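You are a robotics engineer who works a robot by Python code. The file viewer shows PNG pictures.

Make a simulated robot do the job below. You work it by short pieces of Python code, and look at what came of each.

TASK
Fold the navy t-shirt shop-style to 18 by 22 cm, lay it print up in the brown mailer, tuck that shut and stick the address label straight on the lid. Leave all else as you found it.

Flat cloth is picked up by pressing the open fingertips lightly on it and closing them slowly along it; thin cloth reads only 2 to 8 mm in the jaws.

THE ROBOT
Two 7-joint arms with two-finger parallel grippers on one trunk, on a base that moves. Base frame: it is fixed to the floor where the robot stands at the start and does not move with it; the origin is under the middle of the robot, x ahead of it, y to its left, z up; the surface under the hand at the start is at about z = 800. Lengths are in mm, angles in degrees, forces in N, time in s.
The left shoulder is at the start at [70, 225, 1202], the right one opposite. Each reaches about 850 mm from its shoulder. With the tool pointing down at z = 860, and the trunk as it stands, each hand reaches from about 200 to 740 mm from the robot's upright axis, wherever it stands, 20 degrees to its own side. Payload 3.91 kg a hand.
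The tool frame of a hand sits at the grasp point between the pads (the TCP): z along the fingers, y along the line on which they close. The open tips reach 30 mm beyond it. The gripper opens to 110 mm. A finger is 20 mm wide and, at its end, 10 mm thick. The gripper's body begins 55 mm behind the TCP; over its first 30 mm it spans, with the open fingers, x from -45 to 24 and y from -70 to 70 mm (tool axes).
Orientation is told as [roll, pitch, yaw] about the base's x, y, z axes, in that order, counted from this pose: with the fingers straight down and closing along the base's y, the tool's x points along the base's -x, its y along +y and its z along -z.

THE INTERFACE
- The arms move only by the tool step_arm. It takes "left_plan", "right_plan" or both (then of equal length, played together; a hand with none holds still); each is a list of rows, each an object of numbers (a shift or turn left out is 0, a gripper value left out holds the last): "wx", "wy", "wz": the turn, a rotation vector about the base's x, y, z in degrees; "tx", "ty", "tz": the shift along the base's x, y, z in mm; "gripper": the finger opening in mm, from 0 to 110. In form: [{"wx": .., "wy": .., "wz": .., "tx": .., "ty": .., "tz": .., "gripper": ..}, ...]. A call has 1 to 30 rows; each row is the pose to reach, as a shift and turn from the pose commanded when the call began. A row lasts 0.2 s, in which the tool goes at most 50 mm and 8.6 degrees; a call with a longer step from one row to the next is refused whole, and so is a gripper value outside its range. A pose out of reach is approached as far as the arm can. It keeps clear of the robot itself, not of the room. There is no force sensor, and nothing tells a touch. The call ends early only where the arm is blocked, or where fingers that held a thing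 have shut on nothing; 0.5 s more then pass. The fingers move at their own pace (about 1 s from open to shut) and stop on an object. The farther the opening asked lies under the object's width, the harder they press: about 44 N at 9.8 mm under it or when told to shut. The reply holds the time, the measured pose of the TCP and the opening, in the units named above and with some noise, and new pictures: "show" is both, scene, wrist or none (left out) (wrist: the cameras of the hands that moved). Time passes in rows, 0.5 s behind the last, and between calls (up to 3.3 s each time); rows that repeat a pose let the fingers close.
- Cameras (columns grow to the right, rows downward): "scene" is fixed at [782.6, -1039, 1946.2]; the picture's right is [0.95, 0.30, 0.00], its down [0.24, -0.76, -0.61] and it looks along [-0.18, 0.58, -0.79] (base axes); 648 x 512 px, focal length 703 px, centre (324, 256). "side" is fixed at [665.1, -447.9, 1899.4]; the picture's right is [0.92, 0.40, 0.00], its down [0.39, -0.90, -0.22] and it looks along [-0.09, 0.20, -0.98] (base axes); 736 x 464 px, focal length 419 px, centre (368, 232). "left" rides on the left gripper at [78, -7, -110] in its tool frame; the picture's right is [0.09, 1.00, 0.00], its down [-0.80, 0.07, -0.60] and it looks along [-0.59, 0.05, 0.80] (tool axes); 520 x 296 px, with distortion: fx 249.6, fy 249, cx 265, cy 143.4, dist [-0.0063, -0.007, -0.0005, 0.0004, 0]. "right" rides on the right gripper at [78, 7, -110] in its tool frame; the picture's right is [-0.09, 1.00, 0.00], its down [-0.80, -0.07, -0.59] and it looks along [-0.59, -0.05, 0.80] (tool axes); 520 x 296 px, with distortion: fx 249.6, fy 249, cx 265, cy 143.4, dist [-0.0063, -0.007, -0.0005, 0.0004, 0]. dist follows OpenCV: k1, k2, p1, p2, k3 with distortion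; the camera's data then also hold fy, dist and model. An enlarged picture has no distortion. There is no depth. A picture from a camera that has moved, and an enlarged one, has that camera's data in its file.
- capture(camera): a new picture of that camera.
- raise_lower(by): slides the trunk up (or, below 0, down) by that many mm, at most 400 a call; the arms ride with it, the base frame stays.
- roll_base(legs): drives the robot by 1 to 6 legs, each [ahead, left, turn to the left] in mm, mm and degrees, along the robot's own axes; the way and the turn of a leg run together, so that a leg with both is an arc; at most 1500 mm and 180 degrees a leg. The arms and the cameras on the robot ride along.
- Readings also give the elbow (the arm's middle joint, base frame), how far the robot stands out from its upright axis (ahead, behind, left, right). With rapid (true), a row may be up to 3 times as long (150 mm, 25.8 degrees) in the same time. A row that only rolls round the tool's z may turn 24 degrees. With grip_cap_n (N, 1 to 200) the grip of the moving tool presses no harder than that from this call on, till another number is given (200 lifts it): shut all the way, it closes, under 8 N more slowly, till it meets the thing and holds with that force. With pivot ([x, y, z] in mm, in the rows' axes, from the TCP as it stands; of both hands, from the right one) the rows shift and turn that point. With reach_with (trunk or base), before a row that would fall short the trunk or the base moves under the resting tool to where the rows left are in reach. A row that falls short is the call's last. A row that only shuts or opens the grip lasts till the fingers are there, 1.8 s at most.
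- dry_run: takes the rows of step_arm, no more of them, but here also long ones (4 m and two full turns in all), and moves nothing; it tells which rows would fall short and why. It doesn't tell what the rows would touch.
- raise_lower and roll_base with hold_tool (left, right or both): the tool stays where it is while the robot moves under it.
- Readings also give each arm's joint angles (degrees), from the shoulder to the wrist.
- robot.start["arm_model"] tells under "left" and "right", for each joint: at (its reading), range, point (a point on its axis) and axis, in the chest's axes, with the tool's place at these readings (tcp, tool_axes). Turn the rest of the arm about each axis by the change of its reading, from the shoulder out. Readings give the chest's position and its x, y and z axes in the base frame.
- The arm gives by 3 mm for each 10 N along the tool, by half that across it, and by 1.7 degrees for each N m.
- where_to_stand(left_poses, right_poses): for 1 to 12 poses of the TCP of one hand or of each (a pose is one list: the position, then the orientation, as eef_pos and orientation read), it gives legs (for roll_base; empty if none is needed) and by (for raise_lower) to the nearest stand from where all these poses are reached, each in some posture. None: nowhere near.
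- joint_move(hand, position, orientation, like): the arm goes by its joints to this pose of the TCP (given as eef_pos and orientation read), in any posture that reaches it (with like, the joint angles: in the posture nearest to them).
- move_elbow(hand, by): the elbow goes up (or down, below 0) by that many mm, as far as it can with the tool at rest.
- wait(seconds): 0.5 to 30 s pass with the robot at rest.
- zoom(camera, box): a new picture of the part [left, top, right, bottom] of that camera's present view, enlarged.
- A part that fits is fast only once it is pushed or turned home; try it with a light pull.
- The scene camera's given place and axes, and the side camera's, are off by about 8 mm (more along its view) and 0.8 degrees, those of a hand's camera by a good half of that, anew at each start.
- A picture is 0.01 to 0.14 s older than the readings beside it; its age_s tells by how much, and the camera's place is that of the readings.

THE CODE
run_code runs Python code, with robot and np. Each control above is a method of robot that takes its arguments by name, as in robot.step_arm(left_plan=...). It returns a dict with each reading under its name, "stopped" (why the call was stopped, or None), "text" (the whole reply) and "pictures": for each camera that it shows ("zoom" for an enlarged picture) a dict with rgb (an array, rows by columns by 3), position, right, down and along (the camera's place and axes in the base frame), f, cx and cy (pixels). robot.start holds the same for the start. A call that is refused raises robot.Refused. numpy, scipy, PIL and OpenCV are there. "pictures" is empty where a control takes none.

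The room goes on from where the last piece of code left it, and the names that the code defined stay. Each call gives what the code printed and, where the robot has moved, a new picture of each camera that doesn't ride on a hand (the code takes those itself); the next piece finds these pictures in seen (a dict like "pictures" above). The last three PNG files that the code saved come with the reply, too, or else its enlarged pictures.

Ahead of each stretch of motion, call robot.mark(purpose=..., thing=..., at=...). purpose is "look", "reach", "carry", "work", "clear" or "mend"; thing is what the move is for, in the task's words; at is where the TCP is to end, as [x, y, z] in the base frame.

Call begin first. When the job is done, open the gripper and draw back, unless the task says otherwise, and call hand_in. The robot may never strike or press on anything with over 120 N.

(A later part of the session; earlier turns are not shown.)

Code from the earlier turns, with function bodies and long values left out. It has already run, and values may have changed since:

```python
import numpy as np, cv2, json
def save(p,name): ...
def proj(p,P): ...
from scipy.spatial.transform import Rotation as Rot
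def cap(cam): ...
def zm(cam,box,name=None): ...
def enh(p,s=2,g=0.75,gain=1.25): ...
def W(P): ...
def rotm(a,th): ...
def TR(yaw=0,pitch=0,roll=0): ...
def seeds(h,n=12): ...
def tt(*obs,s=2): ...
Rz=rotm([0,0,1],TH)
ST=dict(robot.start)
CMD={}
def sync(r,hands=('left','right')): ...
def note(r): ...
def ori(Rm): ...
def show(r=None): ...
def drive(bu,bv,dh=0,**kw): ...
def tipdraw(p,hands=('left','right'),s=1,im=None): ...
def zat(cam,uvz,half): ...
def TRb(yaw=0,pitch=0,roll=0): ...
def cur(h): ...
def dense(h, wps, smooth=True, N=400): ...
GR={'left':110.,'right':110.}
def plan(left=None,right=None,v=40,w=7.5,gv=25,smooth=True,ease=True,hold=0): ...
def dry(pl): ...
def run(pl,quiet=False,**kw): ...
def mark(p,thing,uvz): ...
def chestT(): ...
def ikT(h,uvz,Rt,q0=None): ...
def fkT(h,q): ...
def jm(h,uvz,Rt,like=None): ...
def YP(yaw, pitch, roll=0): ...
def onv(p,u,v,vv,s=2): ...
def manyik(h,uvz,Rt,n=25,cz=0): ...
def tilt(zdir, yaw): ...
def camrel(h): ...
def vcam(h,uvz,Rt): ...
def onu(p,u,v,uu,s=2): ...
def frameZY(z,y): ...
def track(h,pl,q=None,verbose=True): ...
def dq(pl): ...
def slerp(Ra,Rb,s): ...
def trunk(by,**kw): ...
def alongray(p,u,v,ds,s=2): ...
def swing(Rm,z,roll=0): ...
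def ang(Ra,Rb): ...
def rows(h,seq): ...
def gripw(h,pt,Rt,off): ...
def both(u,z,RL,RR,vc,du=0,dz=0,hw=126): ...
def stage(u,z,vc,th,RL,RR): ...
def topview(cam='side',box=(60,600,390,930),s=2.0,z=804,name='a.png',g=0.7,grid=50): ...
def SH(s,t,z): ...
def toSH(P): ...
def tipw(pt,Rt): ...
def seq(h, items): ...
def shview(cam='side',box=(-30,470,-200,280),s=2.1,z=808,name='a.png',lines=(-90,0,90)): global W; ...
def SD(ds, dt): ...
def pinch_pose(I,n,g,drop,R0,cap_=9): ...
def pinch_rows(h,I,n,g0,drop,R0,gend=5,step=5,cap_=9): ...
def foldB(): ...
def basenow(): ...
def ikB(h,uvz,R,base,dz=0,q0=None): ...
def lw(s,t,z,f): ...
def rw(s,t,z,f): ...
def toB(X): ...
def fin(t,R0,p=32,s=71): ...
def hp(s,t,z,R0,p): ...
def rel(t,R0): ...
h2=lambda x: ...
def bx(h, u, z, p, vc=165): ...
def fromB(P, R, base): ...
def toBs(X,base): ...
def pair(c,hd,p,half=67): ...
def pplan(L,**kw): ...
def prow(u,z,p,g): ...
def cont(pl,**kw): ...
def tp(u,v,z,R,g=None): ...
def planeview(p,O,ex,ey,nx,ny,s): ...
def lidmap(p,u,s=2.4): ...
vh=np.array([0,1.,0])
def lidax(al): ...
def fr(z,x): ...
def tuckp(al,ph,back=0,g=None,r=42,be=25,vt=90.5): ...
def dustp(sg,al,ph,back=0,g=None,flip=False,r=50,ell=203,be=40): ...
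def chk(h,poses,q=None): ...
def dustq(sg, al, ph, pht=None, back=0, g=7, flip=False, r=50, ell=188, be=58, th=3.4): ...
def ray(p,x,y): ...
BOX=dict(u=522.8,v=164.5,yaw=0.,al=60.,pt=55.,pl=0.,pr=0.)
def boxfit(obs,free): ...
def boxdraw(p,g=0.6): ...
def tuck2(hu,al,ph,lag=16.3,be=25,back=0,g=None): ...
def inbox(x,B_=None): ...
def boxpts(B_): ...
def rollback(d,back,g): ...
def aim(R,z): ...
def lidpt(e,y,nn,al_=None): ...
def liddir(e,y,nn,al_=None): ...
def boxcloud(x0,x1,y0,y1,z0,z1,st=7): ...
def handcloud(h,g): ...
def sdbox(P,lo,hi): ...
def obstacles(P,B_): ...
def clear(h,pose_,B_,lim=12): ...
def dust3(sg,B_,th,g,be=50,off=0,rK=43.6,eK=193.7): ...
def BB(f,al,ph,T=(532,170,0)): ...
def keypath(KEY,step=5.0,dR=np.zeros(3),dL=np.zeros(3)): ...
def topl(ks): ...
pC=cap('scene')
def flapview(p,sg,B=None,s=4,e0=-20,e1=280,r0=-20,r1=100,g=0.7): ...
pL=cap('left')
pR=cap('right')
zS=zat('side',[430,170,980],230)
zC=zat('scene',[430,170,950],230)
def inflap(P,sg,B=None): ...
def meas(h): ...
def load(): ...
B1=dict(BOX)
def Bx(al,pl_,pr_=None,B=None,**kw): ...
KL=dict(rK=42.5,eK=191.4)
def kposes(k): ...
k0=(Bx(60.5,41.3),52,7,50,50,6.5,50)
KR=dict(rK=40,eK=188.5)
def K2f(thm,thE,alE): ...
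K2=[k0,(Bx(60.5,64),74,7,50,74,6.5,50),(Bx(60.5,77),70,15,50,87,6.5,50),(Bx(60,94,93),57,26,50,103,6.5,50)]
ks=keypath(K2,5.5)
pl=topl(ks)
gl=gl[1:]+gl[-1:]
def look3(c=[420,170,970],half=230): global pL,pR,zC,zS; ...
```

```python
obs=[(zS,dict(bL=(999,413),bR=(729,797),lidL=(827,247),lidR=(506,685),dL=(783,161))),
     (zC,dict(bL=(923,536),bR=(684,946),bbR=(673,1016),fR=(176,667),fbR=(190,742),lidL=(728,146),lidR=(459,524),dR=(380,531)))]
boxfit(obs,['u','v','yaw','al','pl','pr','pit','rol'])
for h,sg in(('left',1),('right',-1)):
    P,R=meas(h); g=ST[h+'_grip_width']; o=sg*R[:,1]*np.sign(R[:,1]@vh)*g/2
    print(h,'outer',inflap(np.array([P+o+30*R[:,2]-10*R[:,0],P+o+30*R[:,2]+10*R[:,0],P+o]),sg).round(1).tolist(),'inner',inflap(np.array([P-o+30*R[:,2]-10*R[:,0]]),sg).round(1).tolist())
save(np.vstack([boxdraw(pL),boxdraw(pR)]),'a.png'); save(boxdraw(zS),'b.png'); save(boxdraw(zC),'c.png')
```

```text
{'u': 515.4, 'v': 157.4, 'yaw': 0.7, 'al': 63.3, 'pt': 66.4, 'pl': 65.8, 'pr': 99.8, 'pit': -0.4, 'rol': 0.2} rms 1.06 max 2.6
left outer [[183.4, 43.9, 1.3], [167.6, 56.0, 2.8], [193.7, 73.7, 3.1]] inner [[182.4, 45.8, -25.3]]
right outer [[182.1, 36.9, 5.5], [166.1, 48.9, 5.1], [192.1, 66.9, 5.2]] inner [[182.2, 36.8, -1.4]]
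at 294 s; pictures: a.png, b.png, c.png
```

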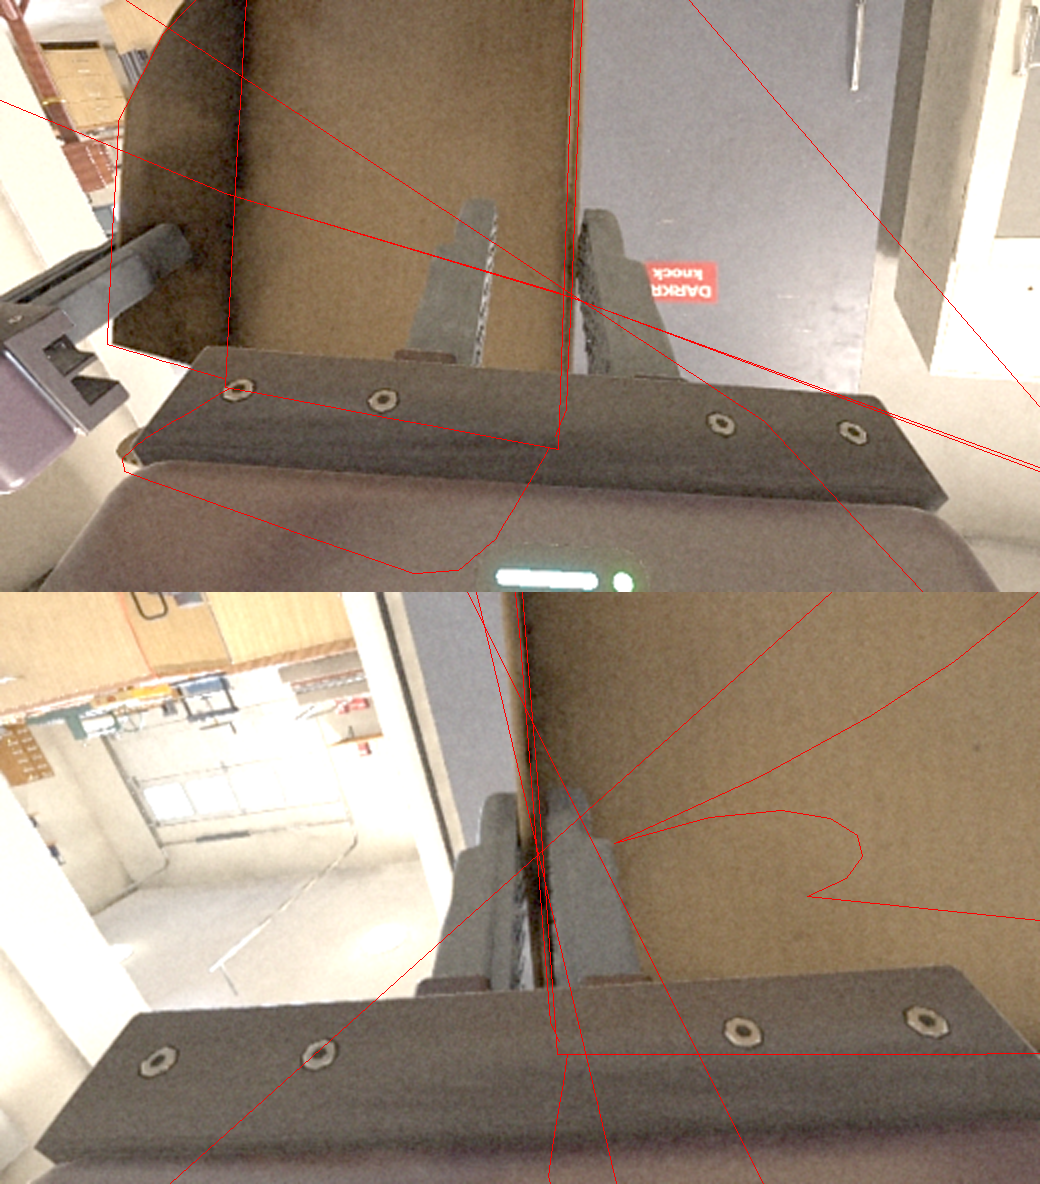

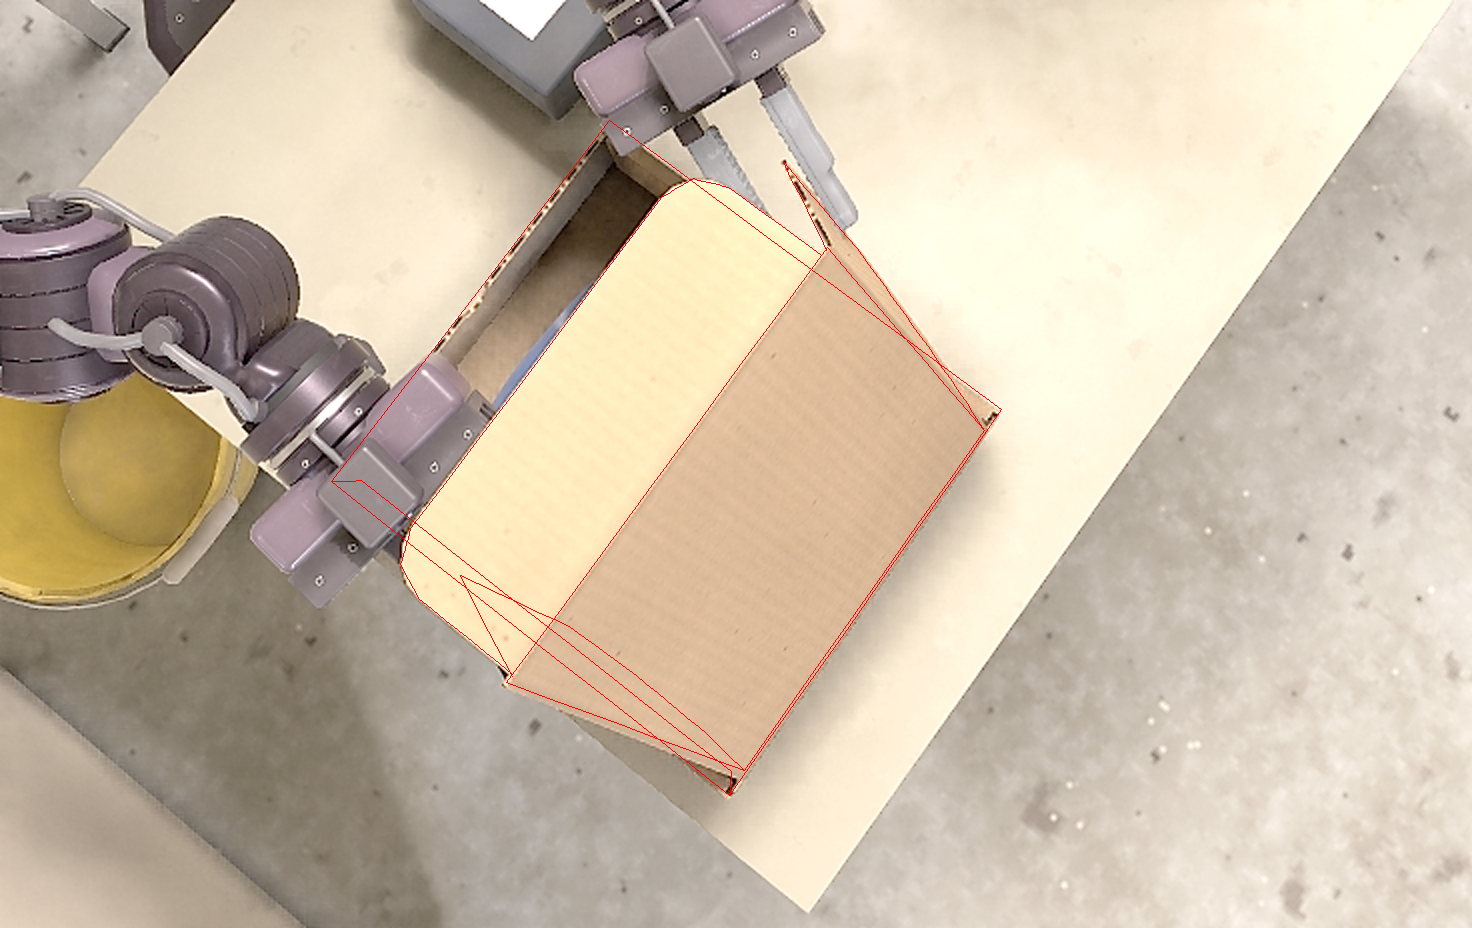

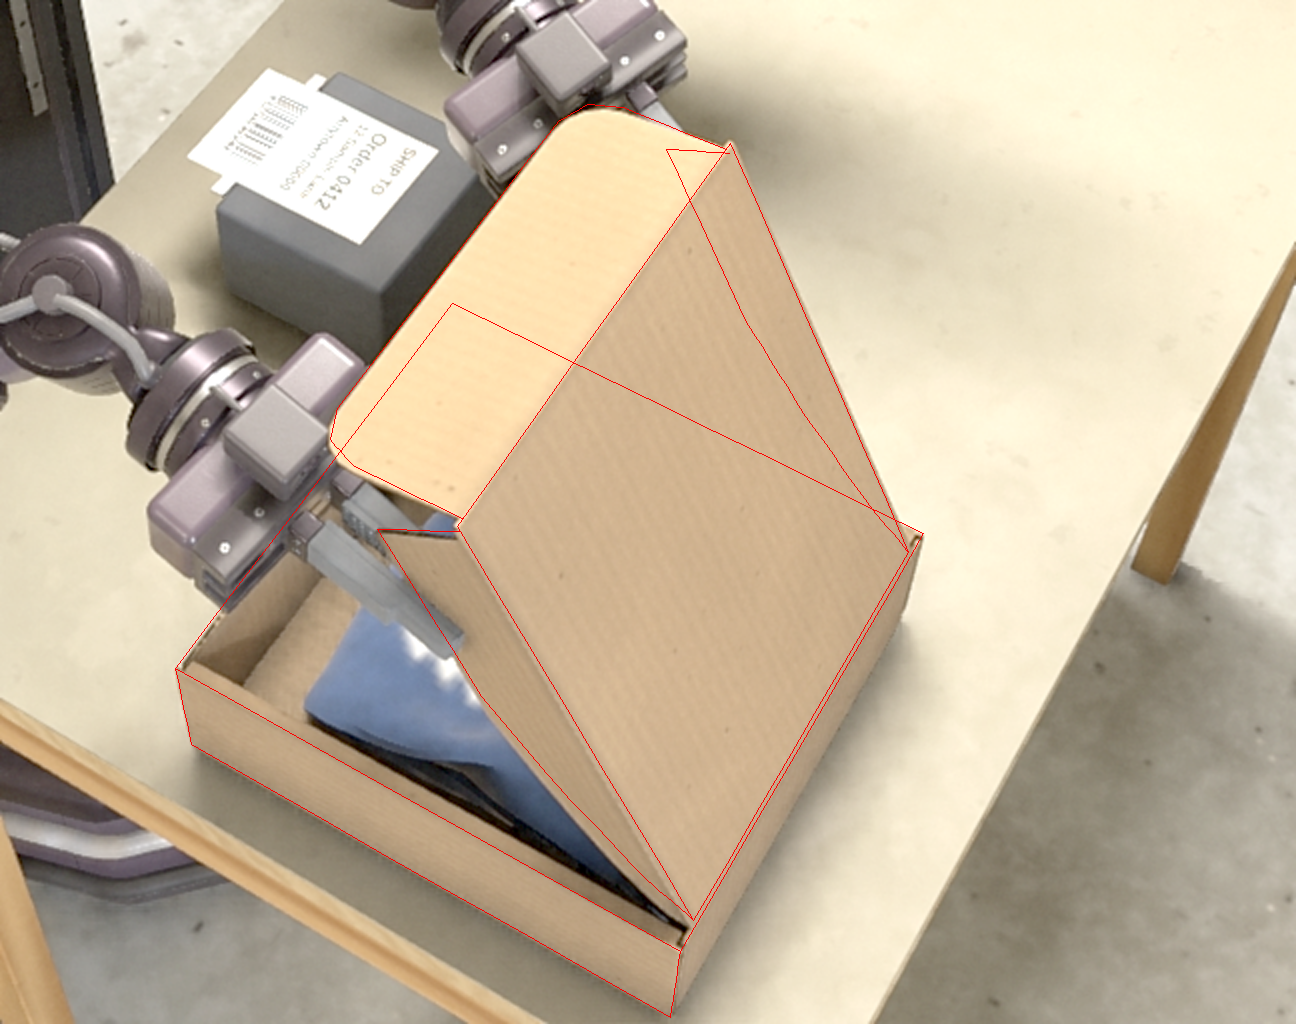

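```python
print(GR)
BOX['pit']=0; BOX['rol']=0; B2=dict(BOX)
def flapF(sg,B):
    l,n=lidax(B['al']); p=np.radians(B['pl' if sg>0 else 'pr']); rh=np.cos(p)*sg*vh+np.sin(p)*n; out=np.sin(p)*sg*vh-np.cos(p)*n
    Q=rotm([0,0,1],B['yaw']); return np.array([B['u'],B['v'],882.5])+Q@(sg*109.5*vh),Q@np.column_stack([l,rh,out])
def attach(h,sg,B):
    P,R=cur(h); g=ST[h+'_grip_width']; s=sg*np.sign(R[:,1]@vh); O,A=flapF(sg,B)
    K=P+s*g/2*R[:,1]+30*R[:,2]-10*R[:,0]
    Rl=rotm([0,0,1],-B['yaw'])@R; l,n=lidax(B['al']); y=s*Rl[:,1]
    th=np.degrees(np.arctan2(y@(sg*vh),-y@n)); be=np.degrees(np.arccos(-Rl[:,2]@l))
    return dict(K=A.T@(K-O),s=s,th=th,be=be)
AT={'left':attach('left',1,B2),'right':attach('right',-1,B2)}; print(AT)
def fpose(h,B,th,g,be):
    sg=1 if h=='left' else -1; O,A=flapF(sg,B); a=AT[h]; R=rotm([0,0,1],B['yaw'])@dustp(sg,B['al'],th,be=be)[1]
    return (O+A@a['K']-a['s']*g/2*R[:,1]-30*R[:,2]+10*R[:,0],R,g)
def kposes(k): return fpose('left',k[0],k[1],k[2],k[3]),fpose('right',k[0],k[4],k[5],k[6])
k0=(dict(B2),AT['left']['th'],26.7,AT['left']['be'],AT['right']['th'],6.9,AT['right']['be'])
for h,p in zip(('left','right'),kposes(k0)):
    P,R=cur(h); print(h,(R.T@(p[0]-P)).round(1),np.degrees(Rot.from_matrix(R.T@p[1]).as_rotvec()).round(1))
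K3=[k0,(Bx(61,97,99,B2,u=519,v=161),52,34,52,99,6.9,51),(Bx(50,98,98,B2,u=524,v=164),39,34,51,98,6.9,47),(Bx(38,98,98,B2,u=528,v=166),25,34,50,98,6.9,42)]
ks=keypath(K3,5); pl=topl(ks); print(dq(pl)); o=track('left',pl,verbose=False); o2=track('right',pl,verbose=False)
for k,(q,e),(q2,e2) in zip(ks,o,o2): a,b=kposes(k); print(round(k[0]['al']),q.round(),round(e),round(e2),clear('left',a,k[0],20),'|',clear('right',b,k[0],20))
```

```text
{'left': 26.0, 'right': 5.7}
{'left': {'K': array([183.42,  43.88,   1.33]), 's': np.float64(1.0), 'th': np.float64(61.64994643914706), 'be': np.float64(52.574215040254764)}, 'right': {'K': array([182.13,  36.88,   5.5 ]), 's': np.float64(-1.0), 'th': np.float64(100.53334297044246), 'be': np.float64(53.213674748292604)}}
left [-0.4  0.4 -0.3] [ 1.3 -0.  -1.8]
right [0.  0.1 0. ] [ 0.4 -0.  -0.6]
17: every row is in reach
63 [ 100.   31. -132.  129.   44.  -81.   65.] 0 0 fing-pl:-0 | fing-pr:-0
63 [ 100.   31. -132.  129.   43.  -80.   65.] 0 0 fing-pl:-0 | fing-pr:-0
62 [ 100.   32. -131.  129.   43.  -79.   64.] 0 0 fing-pl:-0 | fing-pr:-0
62 [  99.   32. -131.  129.   42.  -78.   63.] 0 0 fing-pl:-0 | fing-pr:-0
62 [  99.   33. -131.  129.   41.  -76.   62.] 0 0 fing-pl:-0 | fing-pr:-0
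61 [  98.   33. -129.  129.   40.  -75.   62.] 0 0 fing-pl:-0 | fing-pr:-0
61 [  97.   34. -128.  129.   38.  -73.   61.] 0 0 fing-pl:-0 | fing-pr:-0
59 [ 102.   30. -137.  129.   44.  -72.   61.] 0 0 fing-pl:-0 | fing-pr:-0
57 [ 106.   26. -144.  129.   53.  -71.   57.] 0 0 fing-pl:-0 | fing-pr:-0
54 [ 100.   26. -144.  128.   66.  -67.   40.] 0 0 fing-pl:-0 | fing-pr:-0
52 [  97.   27. -144.  127.   70.  -63.   32.] 0 0 fing-pl:-0 | fing-pr:-0
50 [  94.   28. -144.  127.   72.  -60.   27.] 0 0 fing-pl:-0 | fing-pr:-0
48 [  92.   30. -144.  126.   73.  -56.   22.] 0 0 fing-pl:-0 | fing-pr:-0 body-tuck:19 cam-wall:20
45 [  90.   31. -144.  126.   72.  -53.   18.] 0 0 fing-pl:-0 | fing-pr:-0 body-tuck:18 cam-wall:14
43 [  89.   32. -144.  125.   72.  -49.   14.] 0 0 fing-pl:-0 | fing-pr:-0 body-tuck:16 cam-wall:12
40 [  87.   33. -144.  125.   71.  -46.   11.] 0 0 fing-pl:-0 | fing-pr:-0 body-tuck:14 cam-wall:14
38 [  86.   34. -144.  124.   70.  -44.    8.] 0 0 fing-pl:-0 | fing-pr:-0 body-tuck:13 cam-wall:15
at 294 s; pictures: scene, side
```

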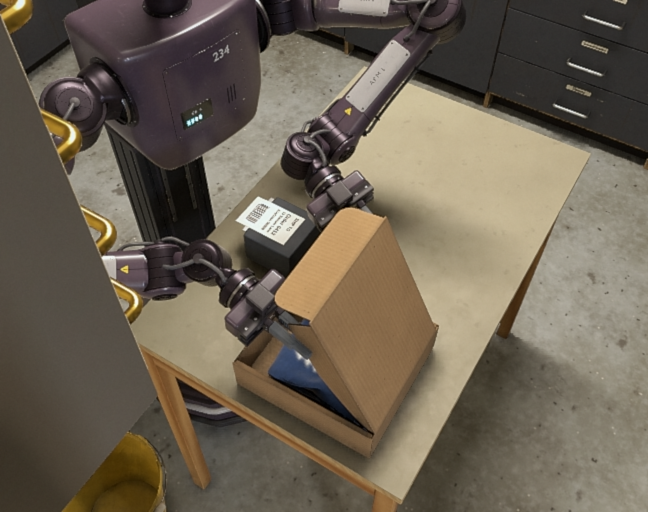

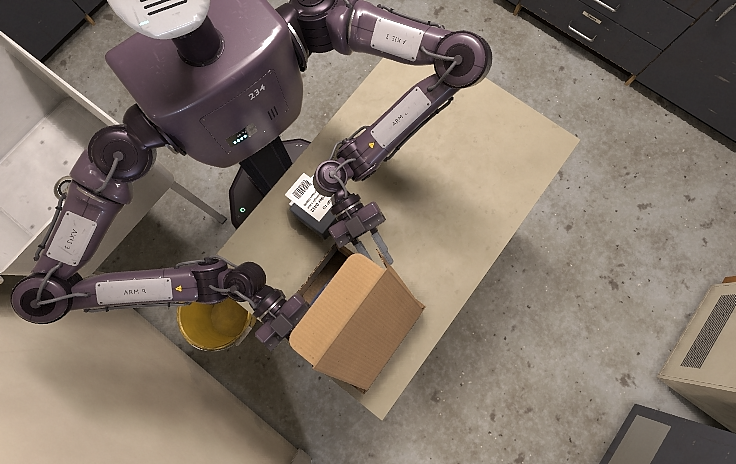

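```python
def rows(h,seq):
    P0,Rm0=CMD[h]; out=[]; prev=np.zeros(3)
    for P,Rm,g in seq:
        t=P-P0; wv=np.degrees(Rot.from_matrix(Rm@Rm0.T).as_rotvec()); n=np.linalg.norm(wv)
        if n>1e-6:
            alt=wv*(n-360)/n
            if np.linalg.norm(alt-prev)<np.linalg.norm(wv-prev): wv=alt
        prev=wv
        d=dict(tx=float(t[0]),ty=float(t[1]),tz=float(t[2]),wx=float(wv[0]),wy=float(wv[1]),wz=float(wv[2]))
        if not(abs(g-GR[h])<1e-6 and all('gripper' not in o for o in out)): d['gripper']=round(float(np.clip(g,0,110)),1)
        out.append(d)
    return out
K3=[k0,(Bx(61,97,99,B2,u=519,v=161),52,38,52,99,6.9,51),(Bx(55,98,98,B2,u=521.5,v=162.5),45,38,51.5,98.5,6.9,49)]
ks=keypath(K3,5); pl=topl(ks)
gl=[x[2] for x in pl['left']]; gl=gl[1:]+gl[-1:]
pl['left']=[(P,R,g) for (P,R,_),g in zip(pl['left'],gl)]; pl['right']=[(P,R,GR['right']) for P,R,_ in pl['right']]
print([round(x[2]) for x in pl['left']],dq(pl))
mark('work','dust flaps and lid of the mailer',kposes(ks[-1])[0][0])
run(pl); BOX.update(ks[-1][0]); look3()
```

```text
[30, 32, 33, 35, 36, 38, 38, 38, 38, 38] 10: every row is in reach
left uvz [345.8 272.5 996.4] rpy [  64.1  -63.4 -100.1] grip 37.0 q [ 100.   25. -144.  128.   68.  -69.   39.]
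right uvz [ 358.2   58.2 1004.9] rpy [ 37.9 -82.3 -44.2] grip 6.2 q [ 50.  68. -87. 127.  42. -41.  57.]
t 296.6 stopped None base [-129.2  375.5] -14.1 chest z 1180.7
at 297 s; pictures: scene, side, a.png, b.png, c.png
```

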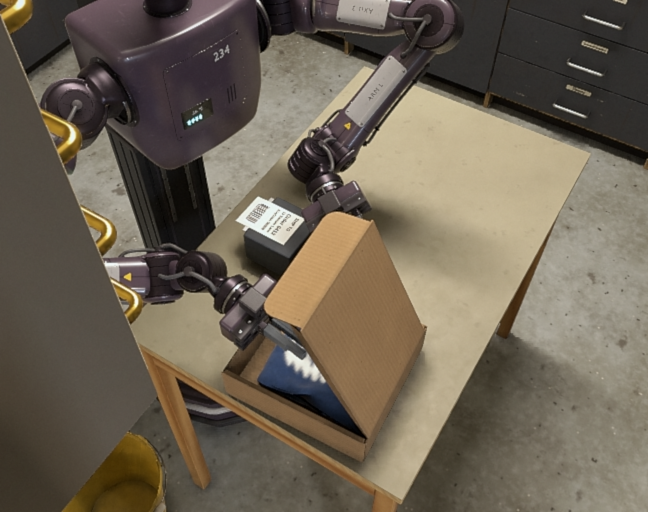

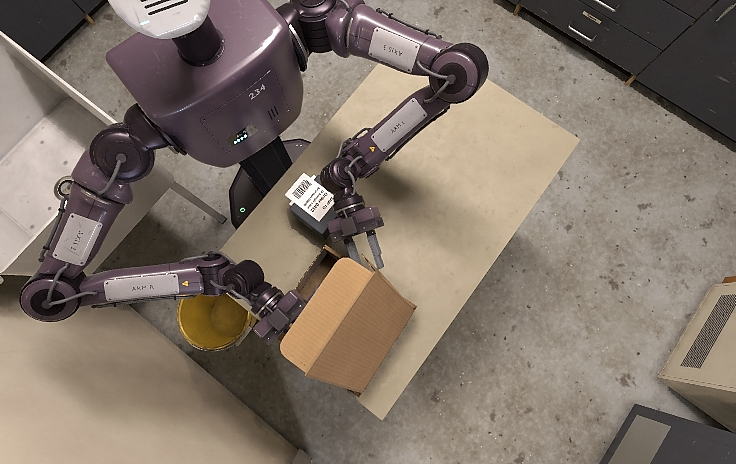

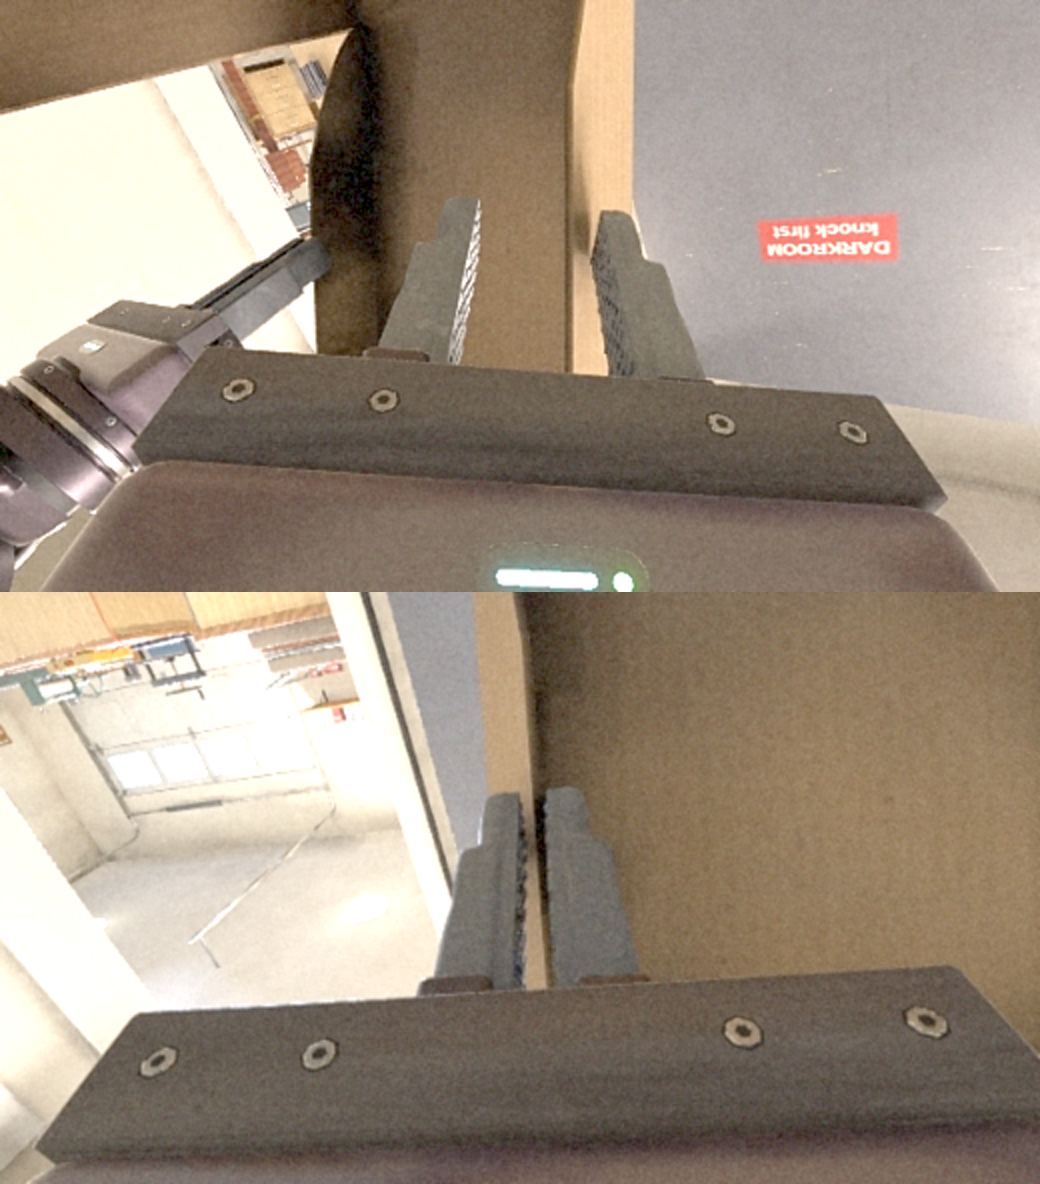

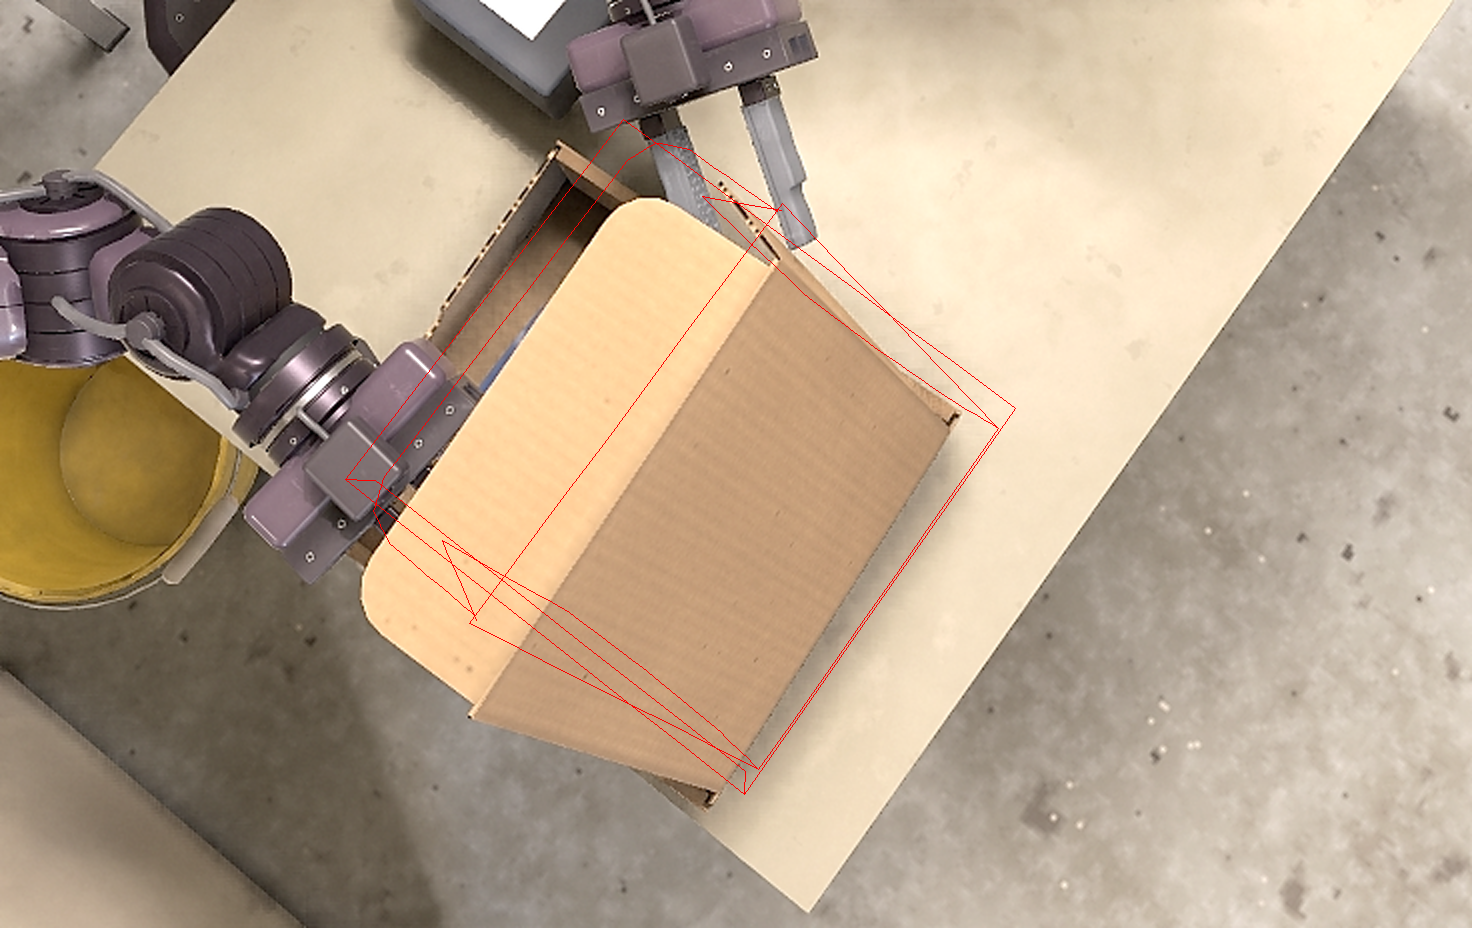

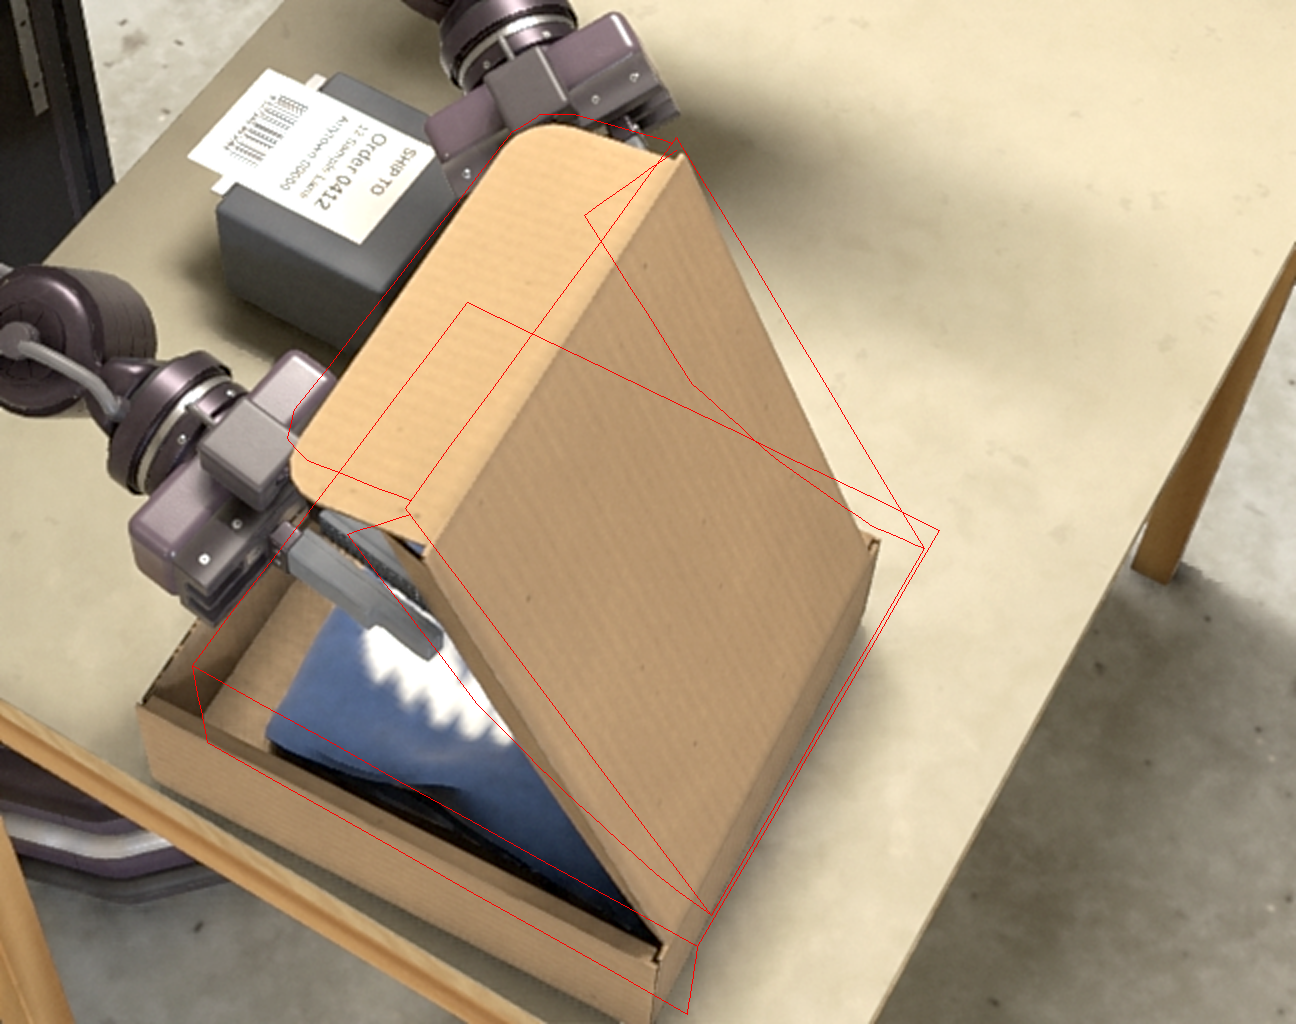

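```python
BOX.update(u=500,v=147,al=63,pl=75,pr=112,yaw=3)
obs=[(zS,dict(bL=(960,413),bR=(708,808),fL=(559,141),lidL=(779,262),lidR=(470,717),dL=(720,183))),
     (zC,dict(bL=(880,539),bR=(658,963),fR=(137,705),fbR=(152,781),lidL=(681,154),lidR=(426,549))),
     (pL,dict())]
boxfit(obs[:2],['u','v','yaw','al','pl','pit','rol'])
def contacts():
    for h,sg in(('left',1),('right',-1)):
        P,R=meas(h); g=ST[h+'_grip_width']; o=sg*R[:,1]*np.sign(R[:,1]@vh)*g/2
        print(h,'outer',inflap(np.array([P+o+30*R[:,2]-10*R[:,0],P+o+30*R[:,2]+10*R[:,0],P+o]),sg).round(1).tolist(),'inner',inflap(np.array([P-o+30*R[:,2]-10*R[:,0]]),sg).round(1).tolist())
contacts()
save(np.vstack([boxdraw(pL),boxdraw(pR)]),'a.png'); save(boxdraw(zS),'b.png'); save(boxdraw(zC),'c.png')
```

```text
{'u': 505.1, 'v': 143.7, 'yaw': 3.4, 'al': 64.4, 'pt': 66.4, 'pl': 71.0, 'pr': 112.0, 'pit': 0.2, 'rol': -0.0} rms 0.96 max 2.2
left outer [[163.0, 55.7, 1.0], [145.9, 64.0, 7.3], [169.9, 83.3, 14.8]] inner [[159.3, 72.9, -31.6]]
right outer [[168.9, 59.4, -1.9], [151.8, 69.6, 0.1], [175.9, 89.7, 4.0]] inner [[168.9, 60.6, -8.0]]
at 297 s; pictures: a.png, b.png, c.png
```

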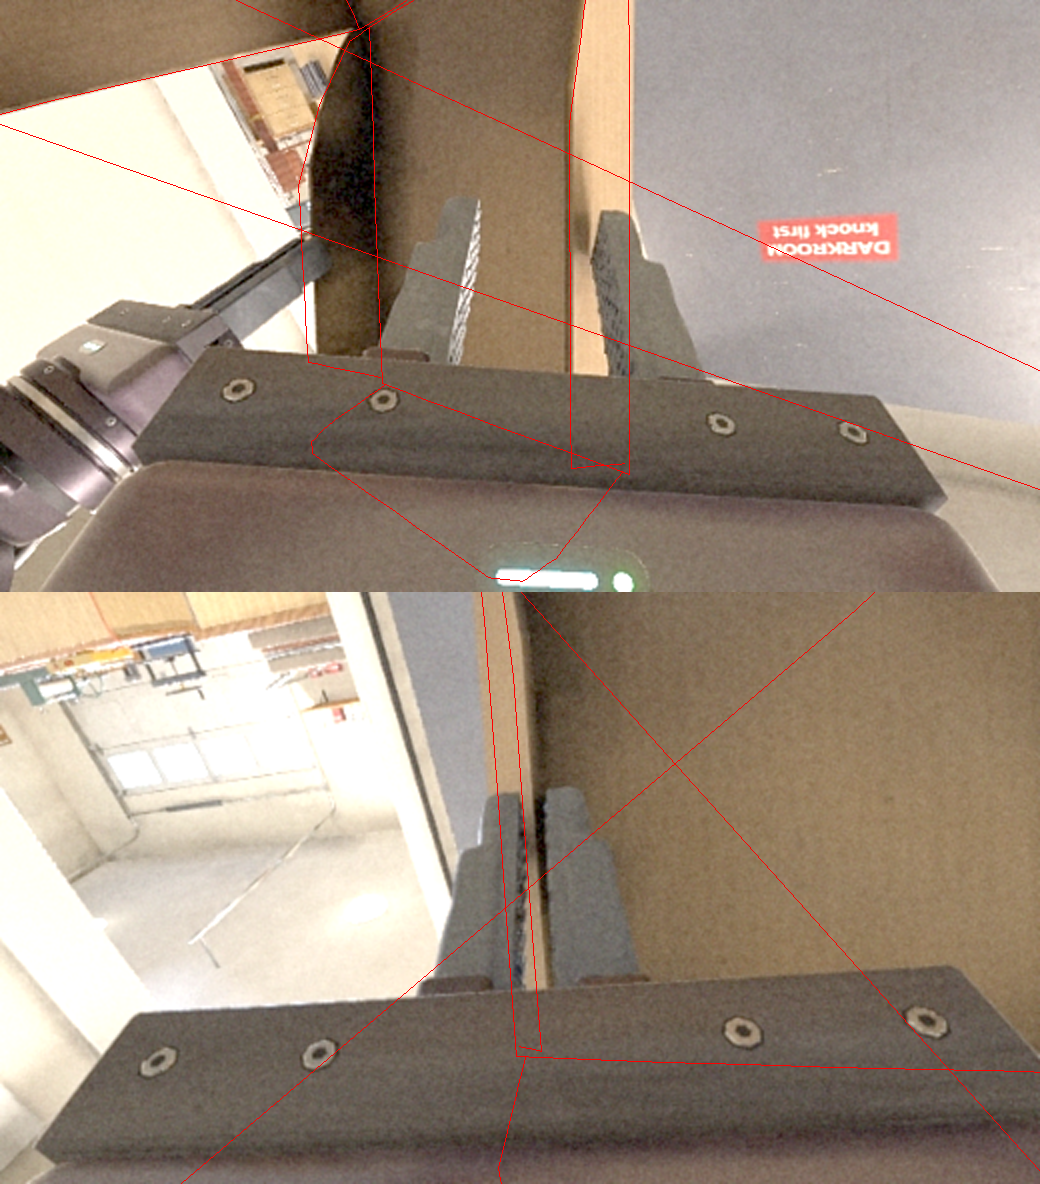

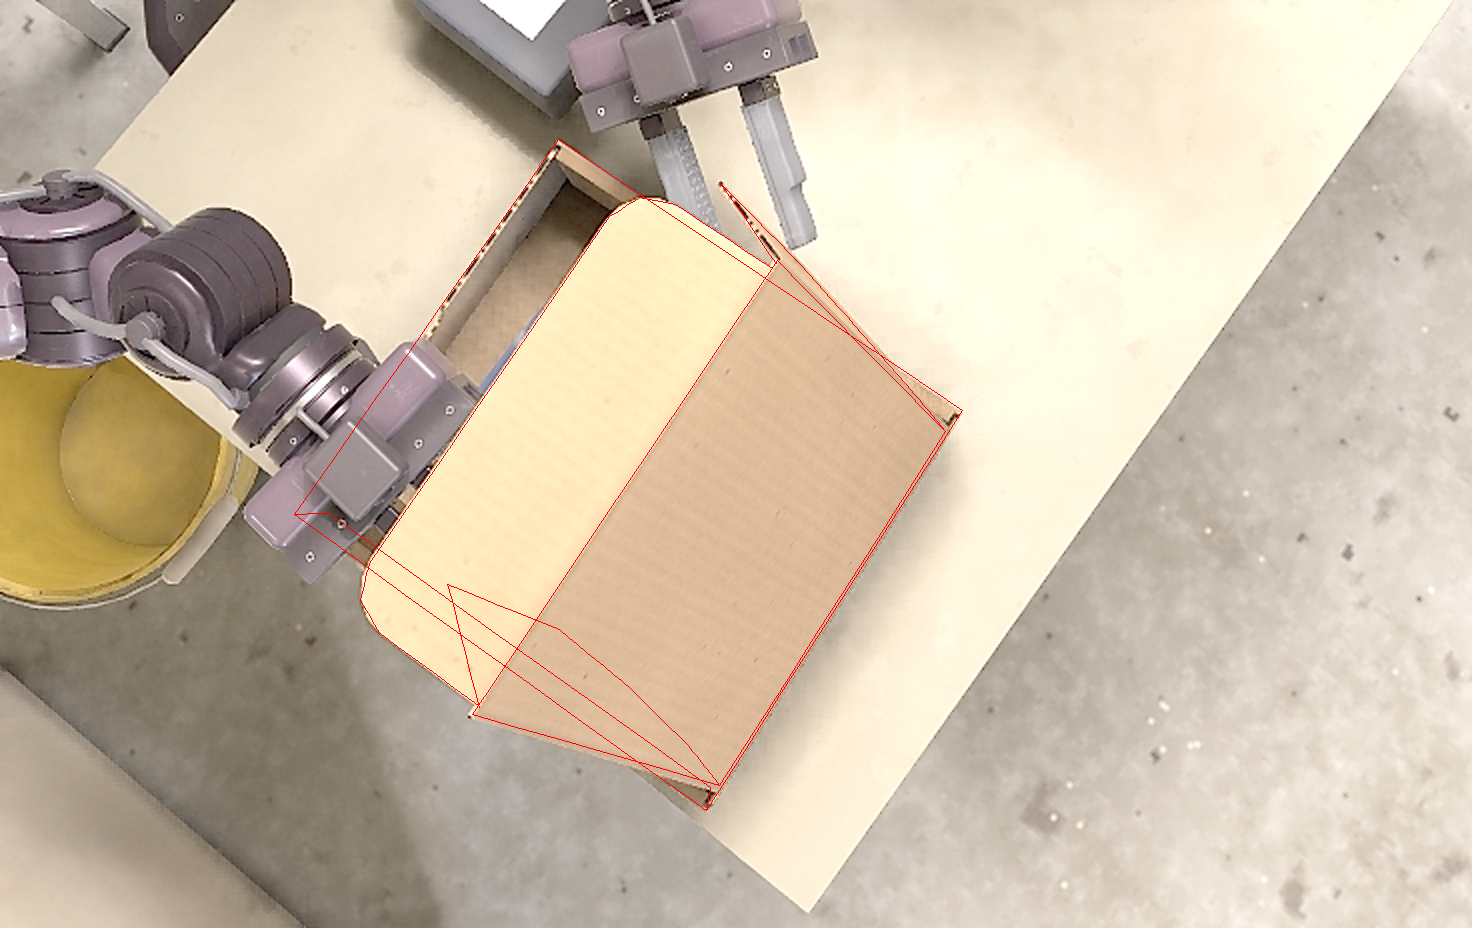

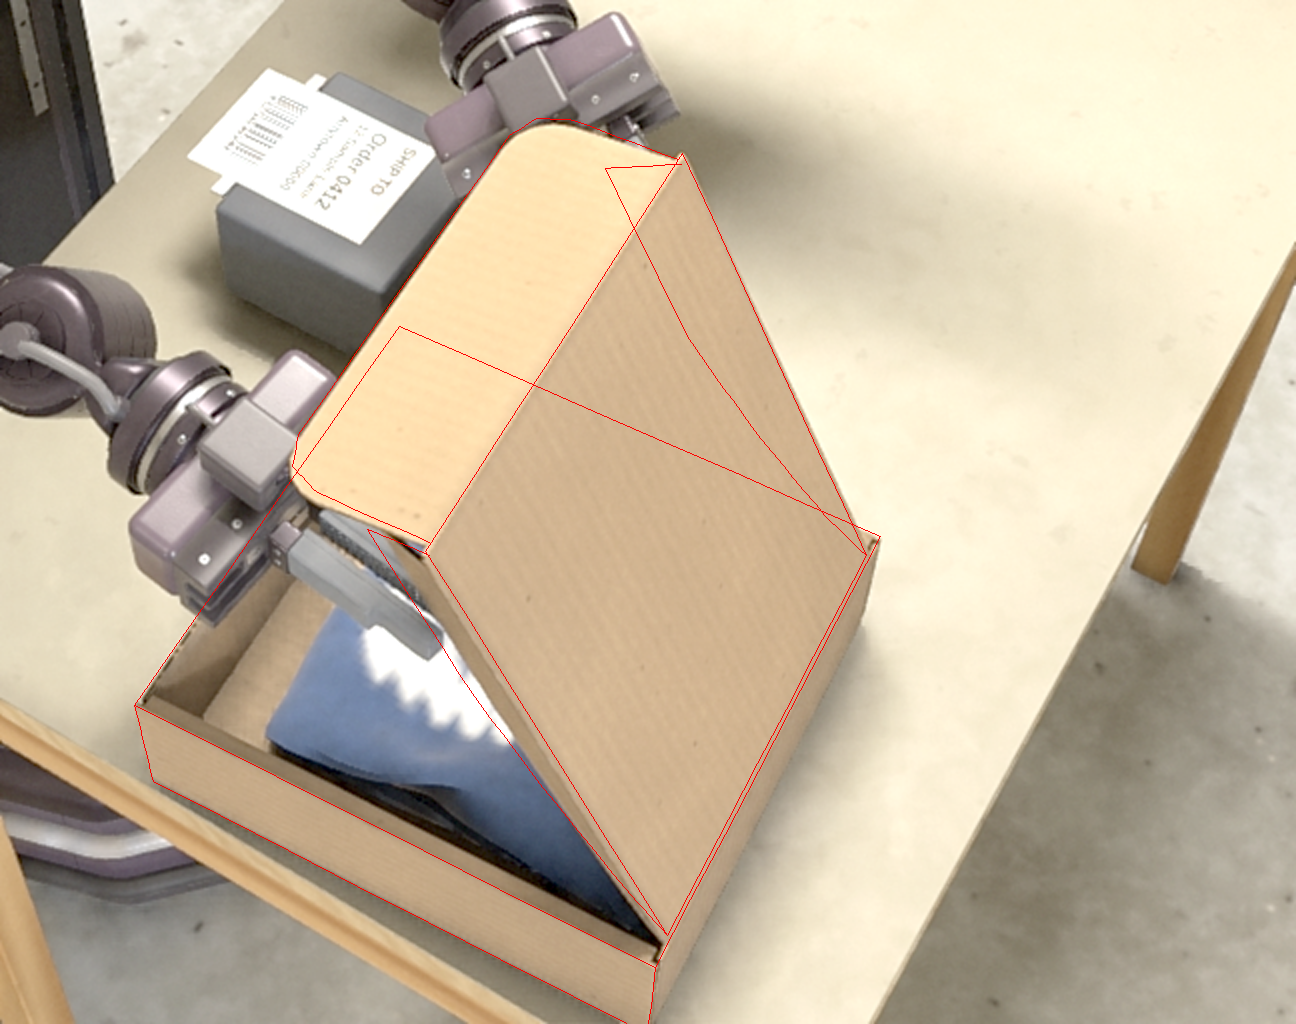

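```python
BOX['pit']=0; BOX['rol']=0
def flapP(sg,e,r_,B=None,w=0):
    O,A=flapF(sg,B or BOX); return O+A@np.array([e,r_,w])
def lineerr(p,A_,B_,px):
    a,b=proj(p,W(np.array([A_,B_])))*2+.5; d=(b-a)/np.linalg.norm(b-a); return float((np.array(px)-a)@[-d[1],d[0]])
for pr in (112,116,120,124):
    B=dict(BOX,pr=pr); A_,B_=flapP(-1,120,70.5,B),flapP(-1,200,70.5,B)
    print(pr,round(lineerr(pL,A_,B_,(313,210)),1),round(lineerr(pL,A_,B_,(316,340)),1),round(lineerr(pR,A_,B_,(531,700)),1),round(lineerr(pC if 0 else zC,A_,B_,(480,680)),1))
print(AT['right']['th'],attach('right',-1,BOX),attach('left',1,BOX))
save(enh(zm('right',[200,40,340,200]),2,0.6),'a.png'); save(enh(zat('scene',meas('right')[0]+[20,0,0],60),1,0.7),'b.png'); save(enh(zat('side',lidpt(20,115,10),45),1,0.7),'c.png')
```

```text
112 -12.6 -8.3 28.6 13.9
116 -6.3 -2.2 44.0 2.6
120 0.4 4.4 59.0 -8.8
124 7.6 11.4 73.3 -20.2
100.53334297044246 {'K': array([168.15,  60.3 ,  -1.74]), 's': np.float64(-1.0), 'th': np.float64(100.8006847365465), 'be': np.float64(58.52260939133069)} {'K': array([164.  ,  56.43,   0.73]), 's': np.float64(1.0), 'th': np.float64(43.063928493672556), 'be': np.float64(59.2113144289186)}
at 297 s; pictures: a.png, b.png, c.png
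```

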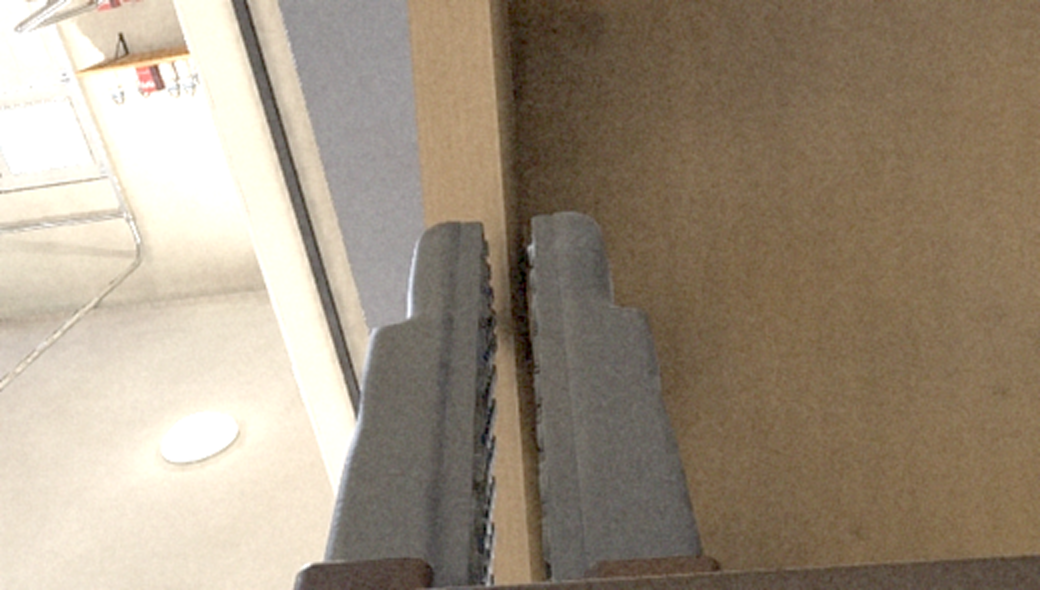

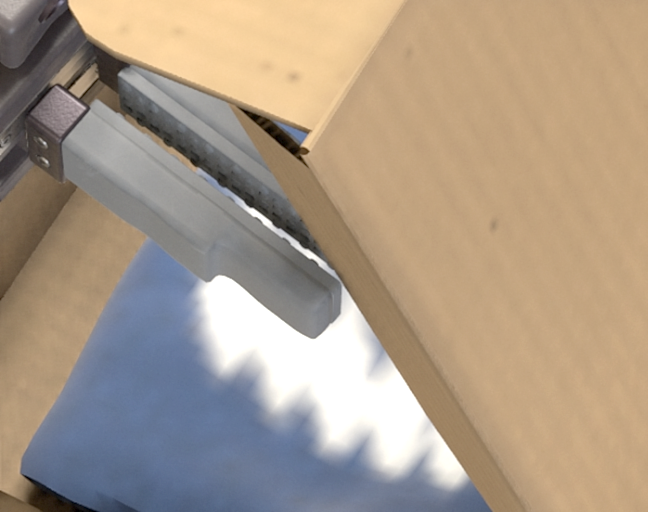

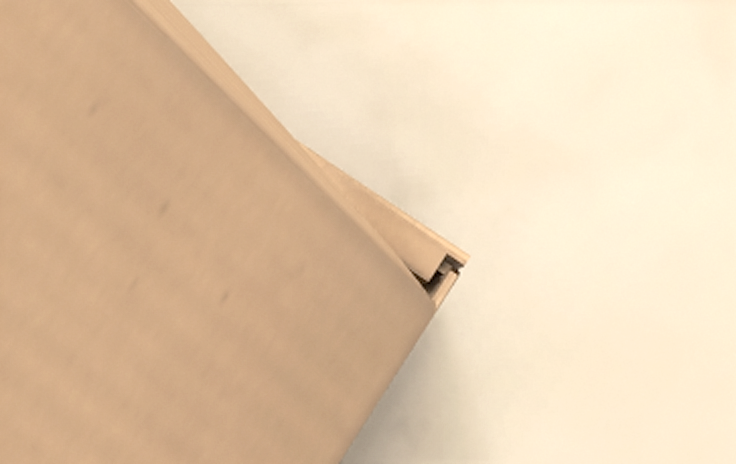

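```python
BOX['pr']=118; B3=dict(BOX); AT['right']=attach('right',-1,B3); print(AT['right'])
K0=AT['right']['K'].copy(); out=[]
for ph,r_,e,th,be in((113,58,169,101,58),(108,54,171,101.5,57),(105,48,174,102,56),(103,42,177,102,55),(102,37,179,102,54)):
    AT['right']['K']=np.array([e,r_,K0[2]]); B=dict(B3,pr=ph); p=fpose('right',B,th,6.2,be); out.append((W(p[0]),Rz@p[1],GR['right'])); print(p[0].round(1),clear('right',p,B,20))
print(cur('right')[0])
pl={'right':out}; print(dq(pl))
mark('mend','right dust flap of the mailer',p[0]); run(pl); BOX['pr']=102; look3()
save(np.vstack([boxdraw(pL),boxdraw(pR)]),'a.png')
```

```text
{'K': array([168.15,  60.15,   4.57]), 's': np.float64(-1.0), 'th': np.float64(100.8006847365465), 'be': np.float64(58.52260939133069)}
[ 357.7   52.6 1005.1] fing-pr:-2
[ 359.3   46.8 1008.5] fing-pr:-2
[ 362.9   43.  1014. ] fing-pr:-1
[ 366.7   40.1 1019.7] fing-pr:-1
[ 370.2   38.5 1024.1] fing-pr:-0
[ 357.63   58.28 1003.97]
5: every row is in reach
left uvz [345.1 271.2 997.3] rpy [  64.4  -63.3 -100.8] grip 36.8 q [ 100.   25. -144.  128.   68.  -68.   39.]
right uvz [ 371.1   40.6 1023.7] rpy [ 24.7 -78.3 -31.2] grip 6.2 q [ 55.  73. -81. 128.  22. -44.  73.]
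t 298.0 stopped None base [-129.2  375.6] -14.1 chest z 1181.0
at 298 s; pictures: scene, side, b.png, c.png, a.png
```

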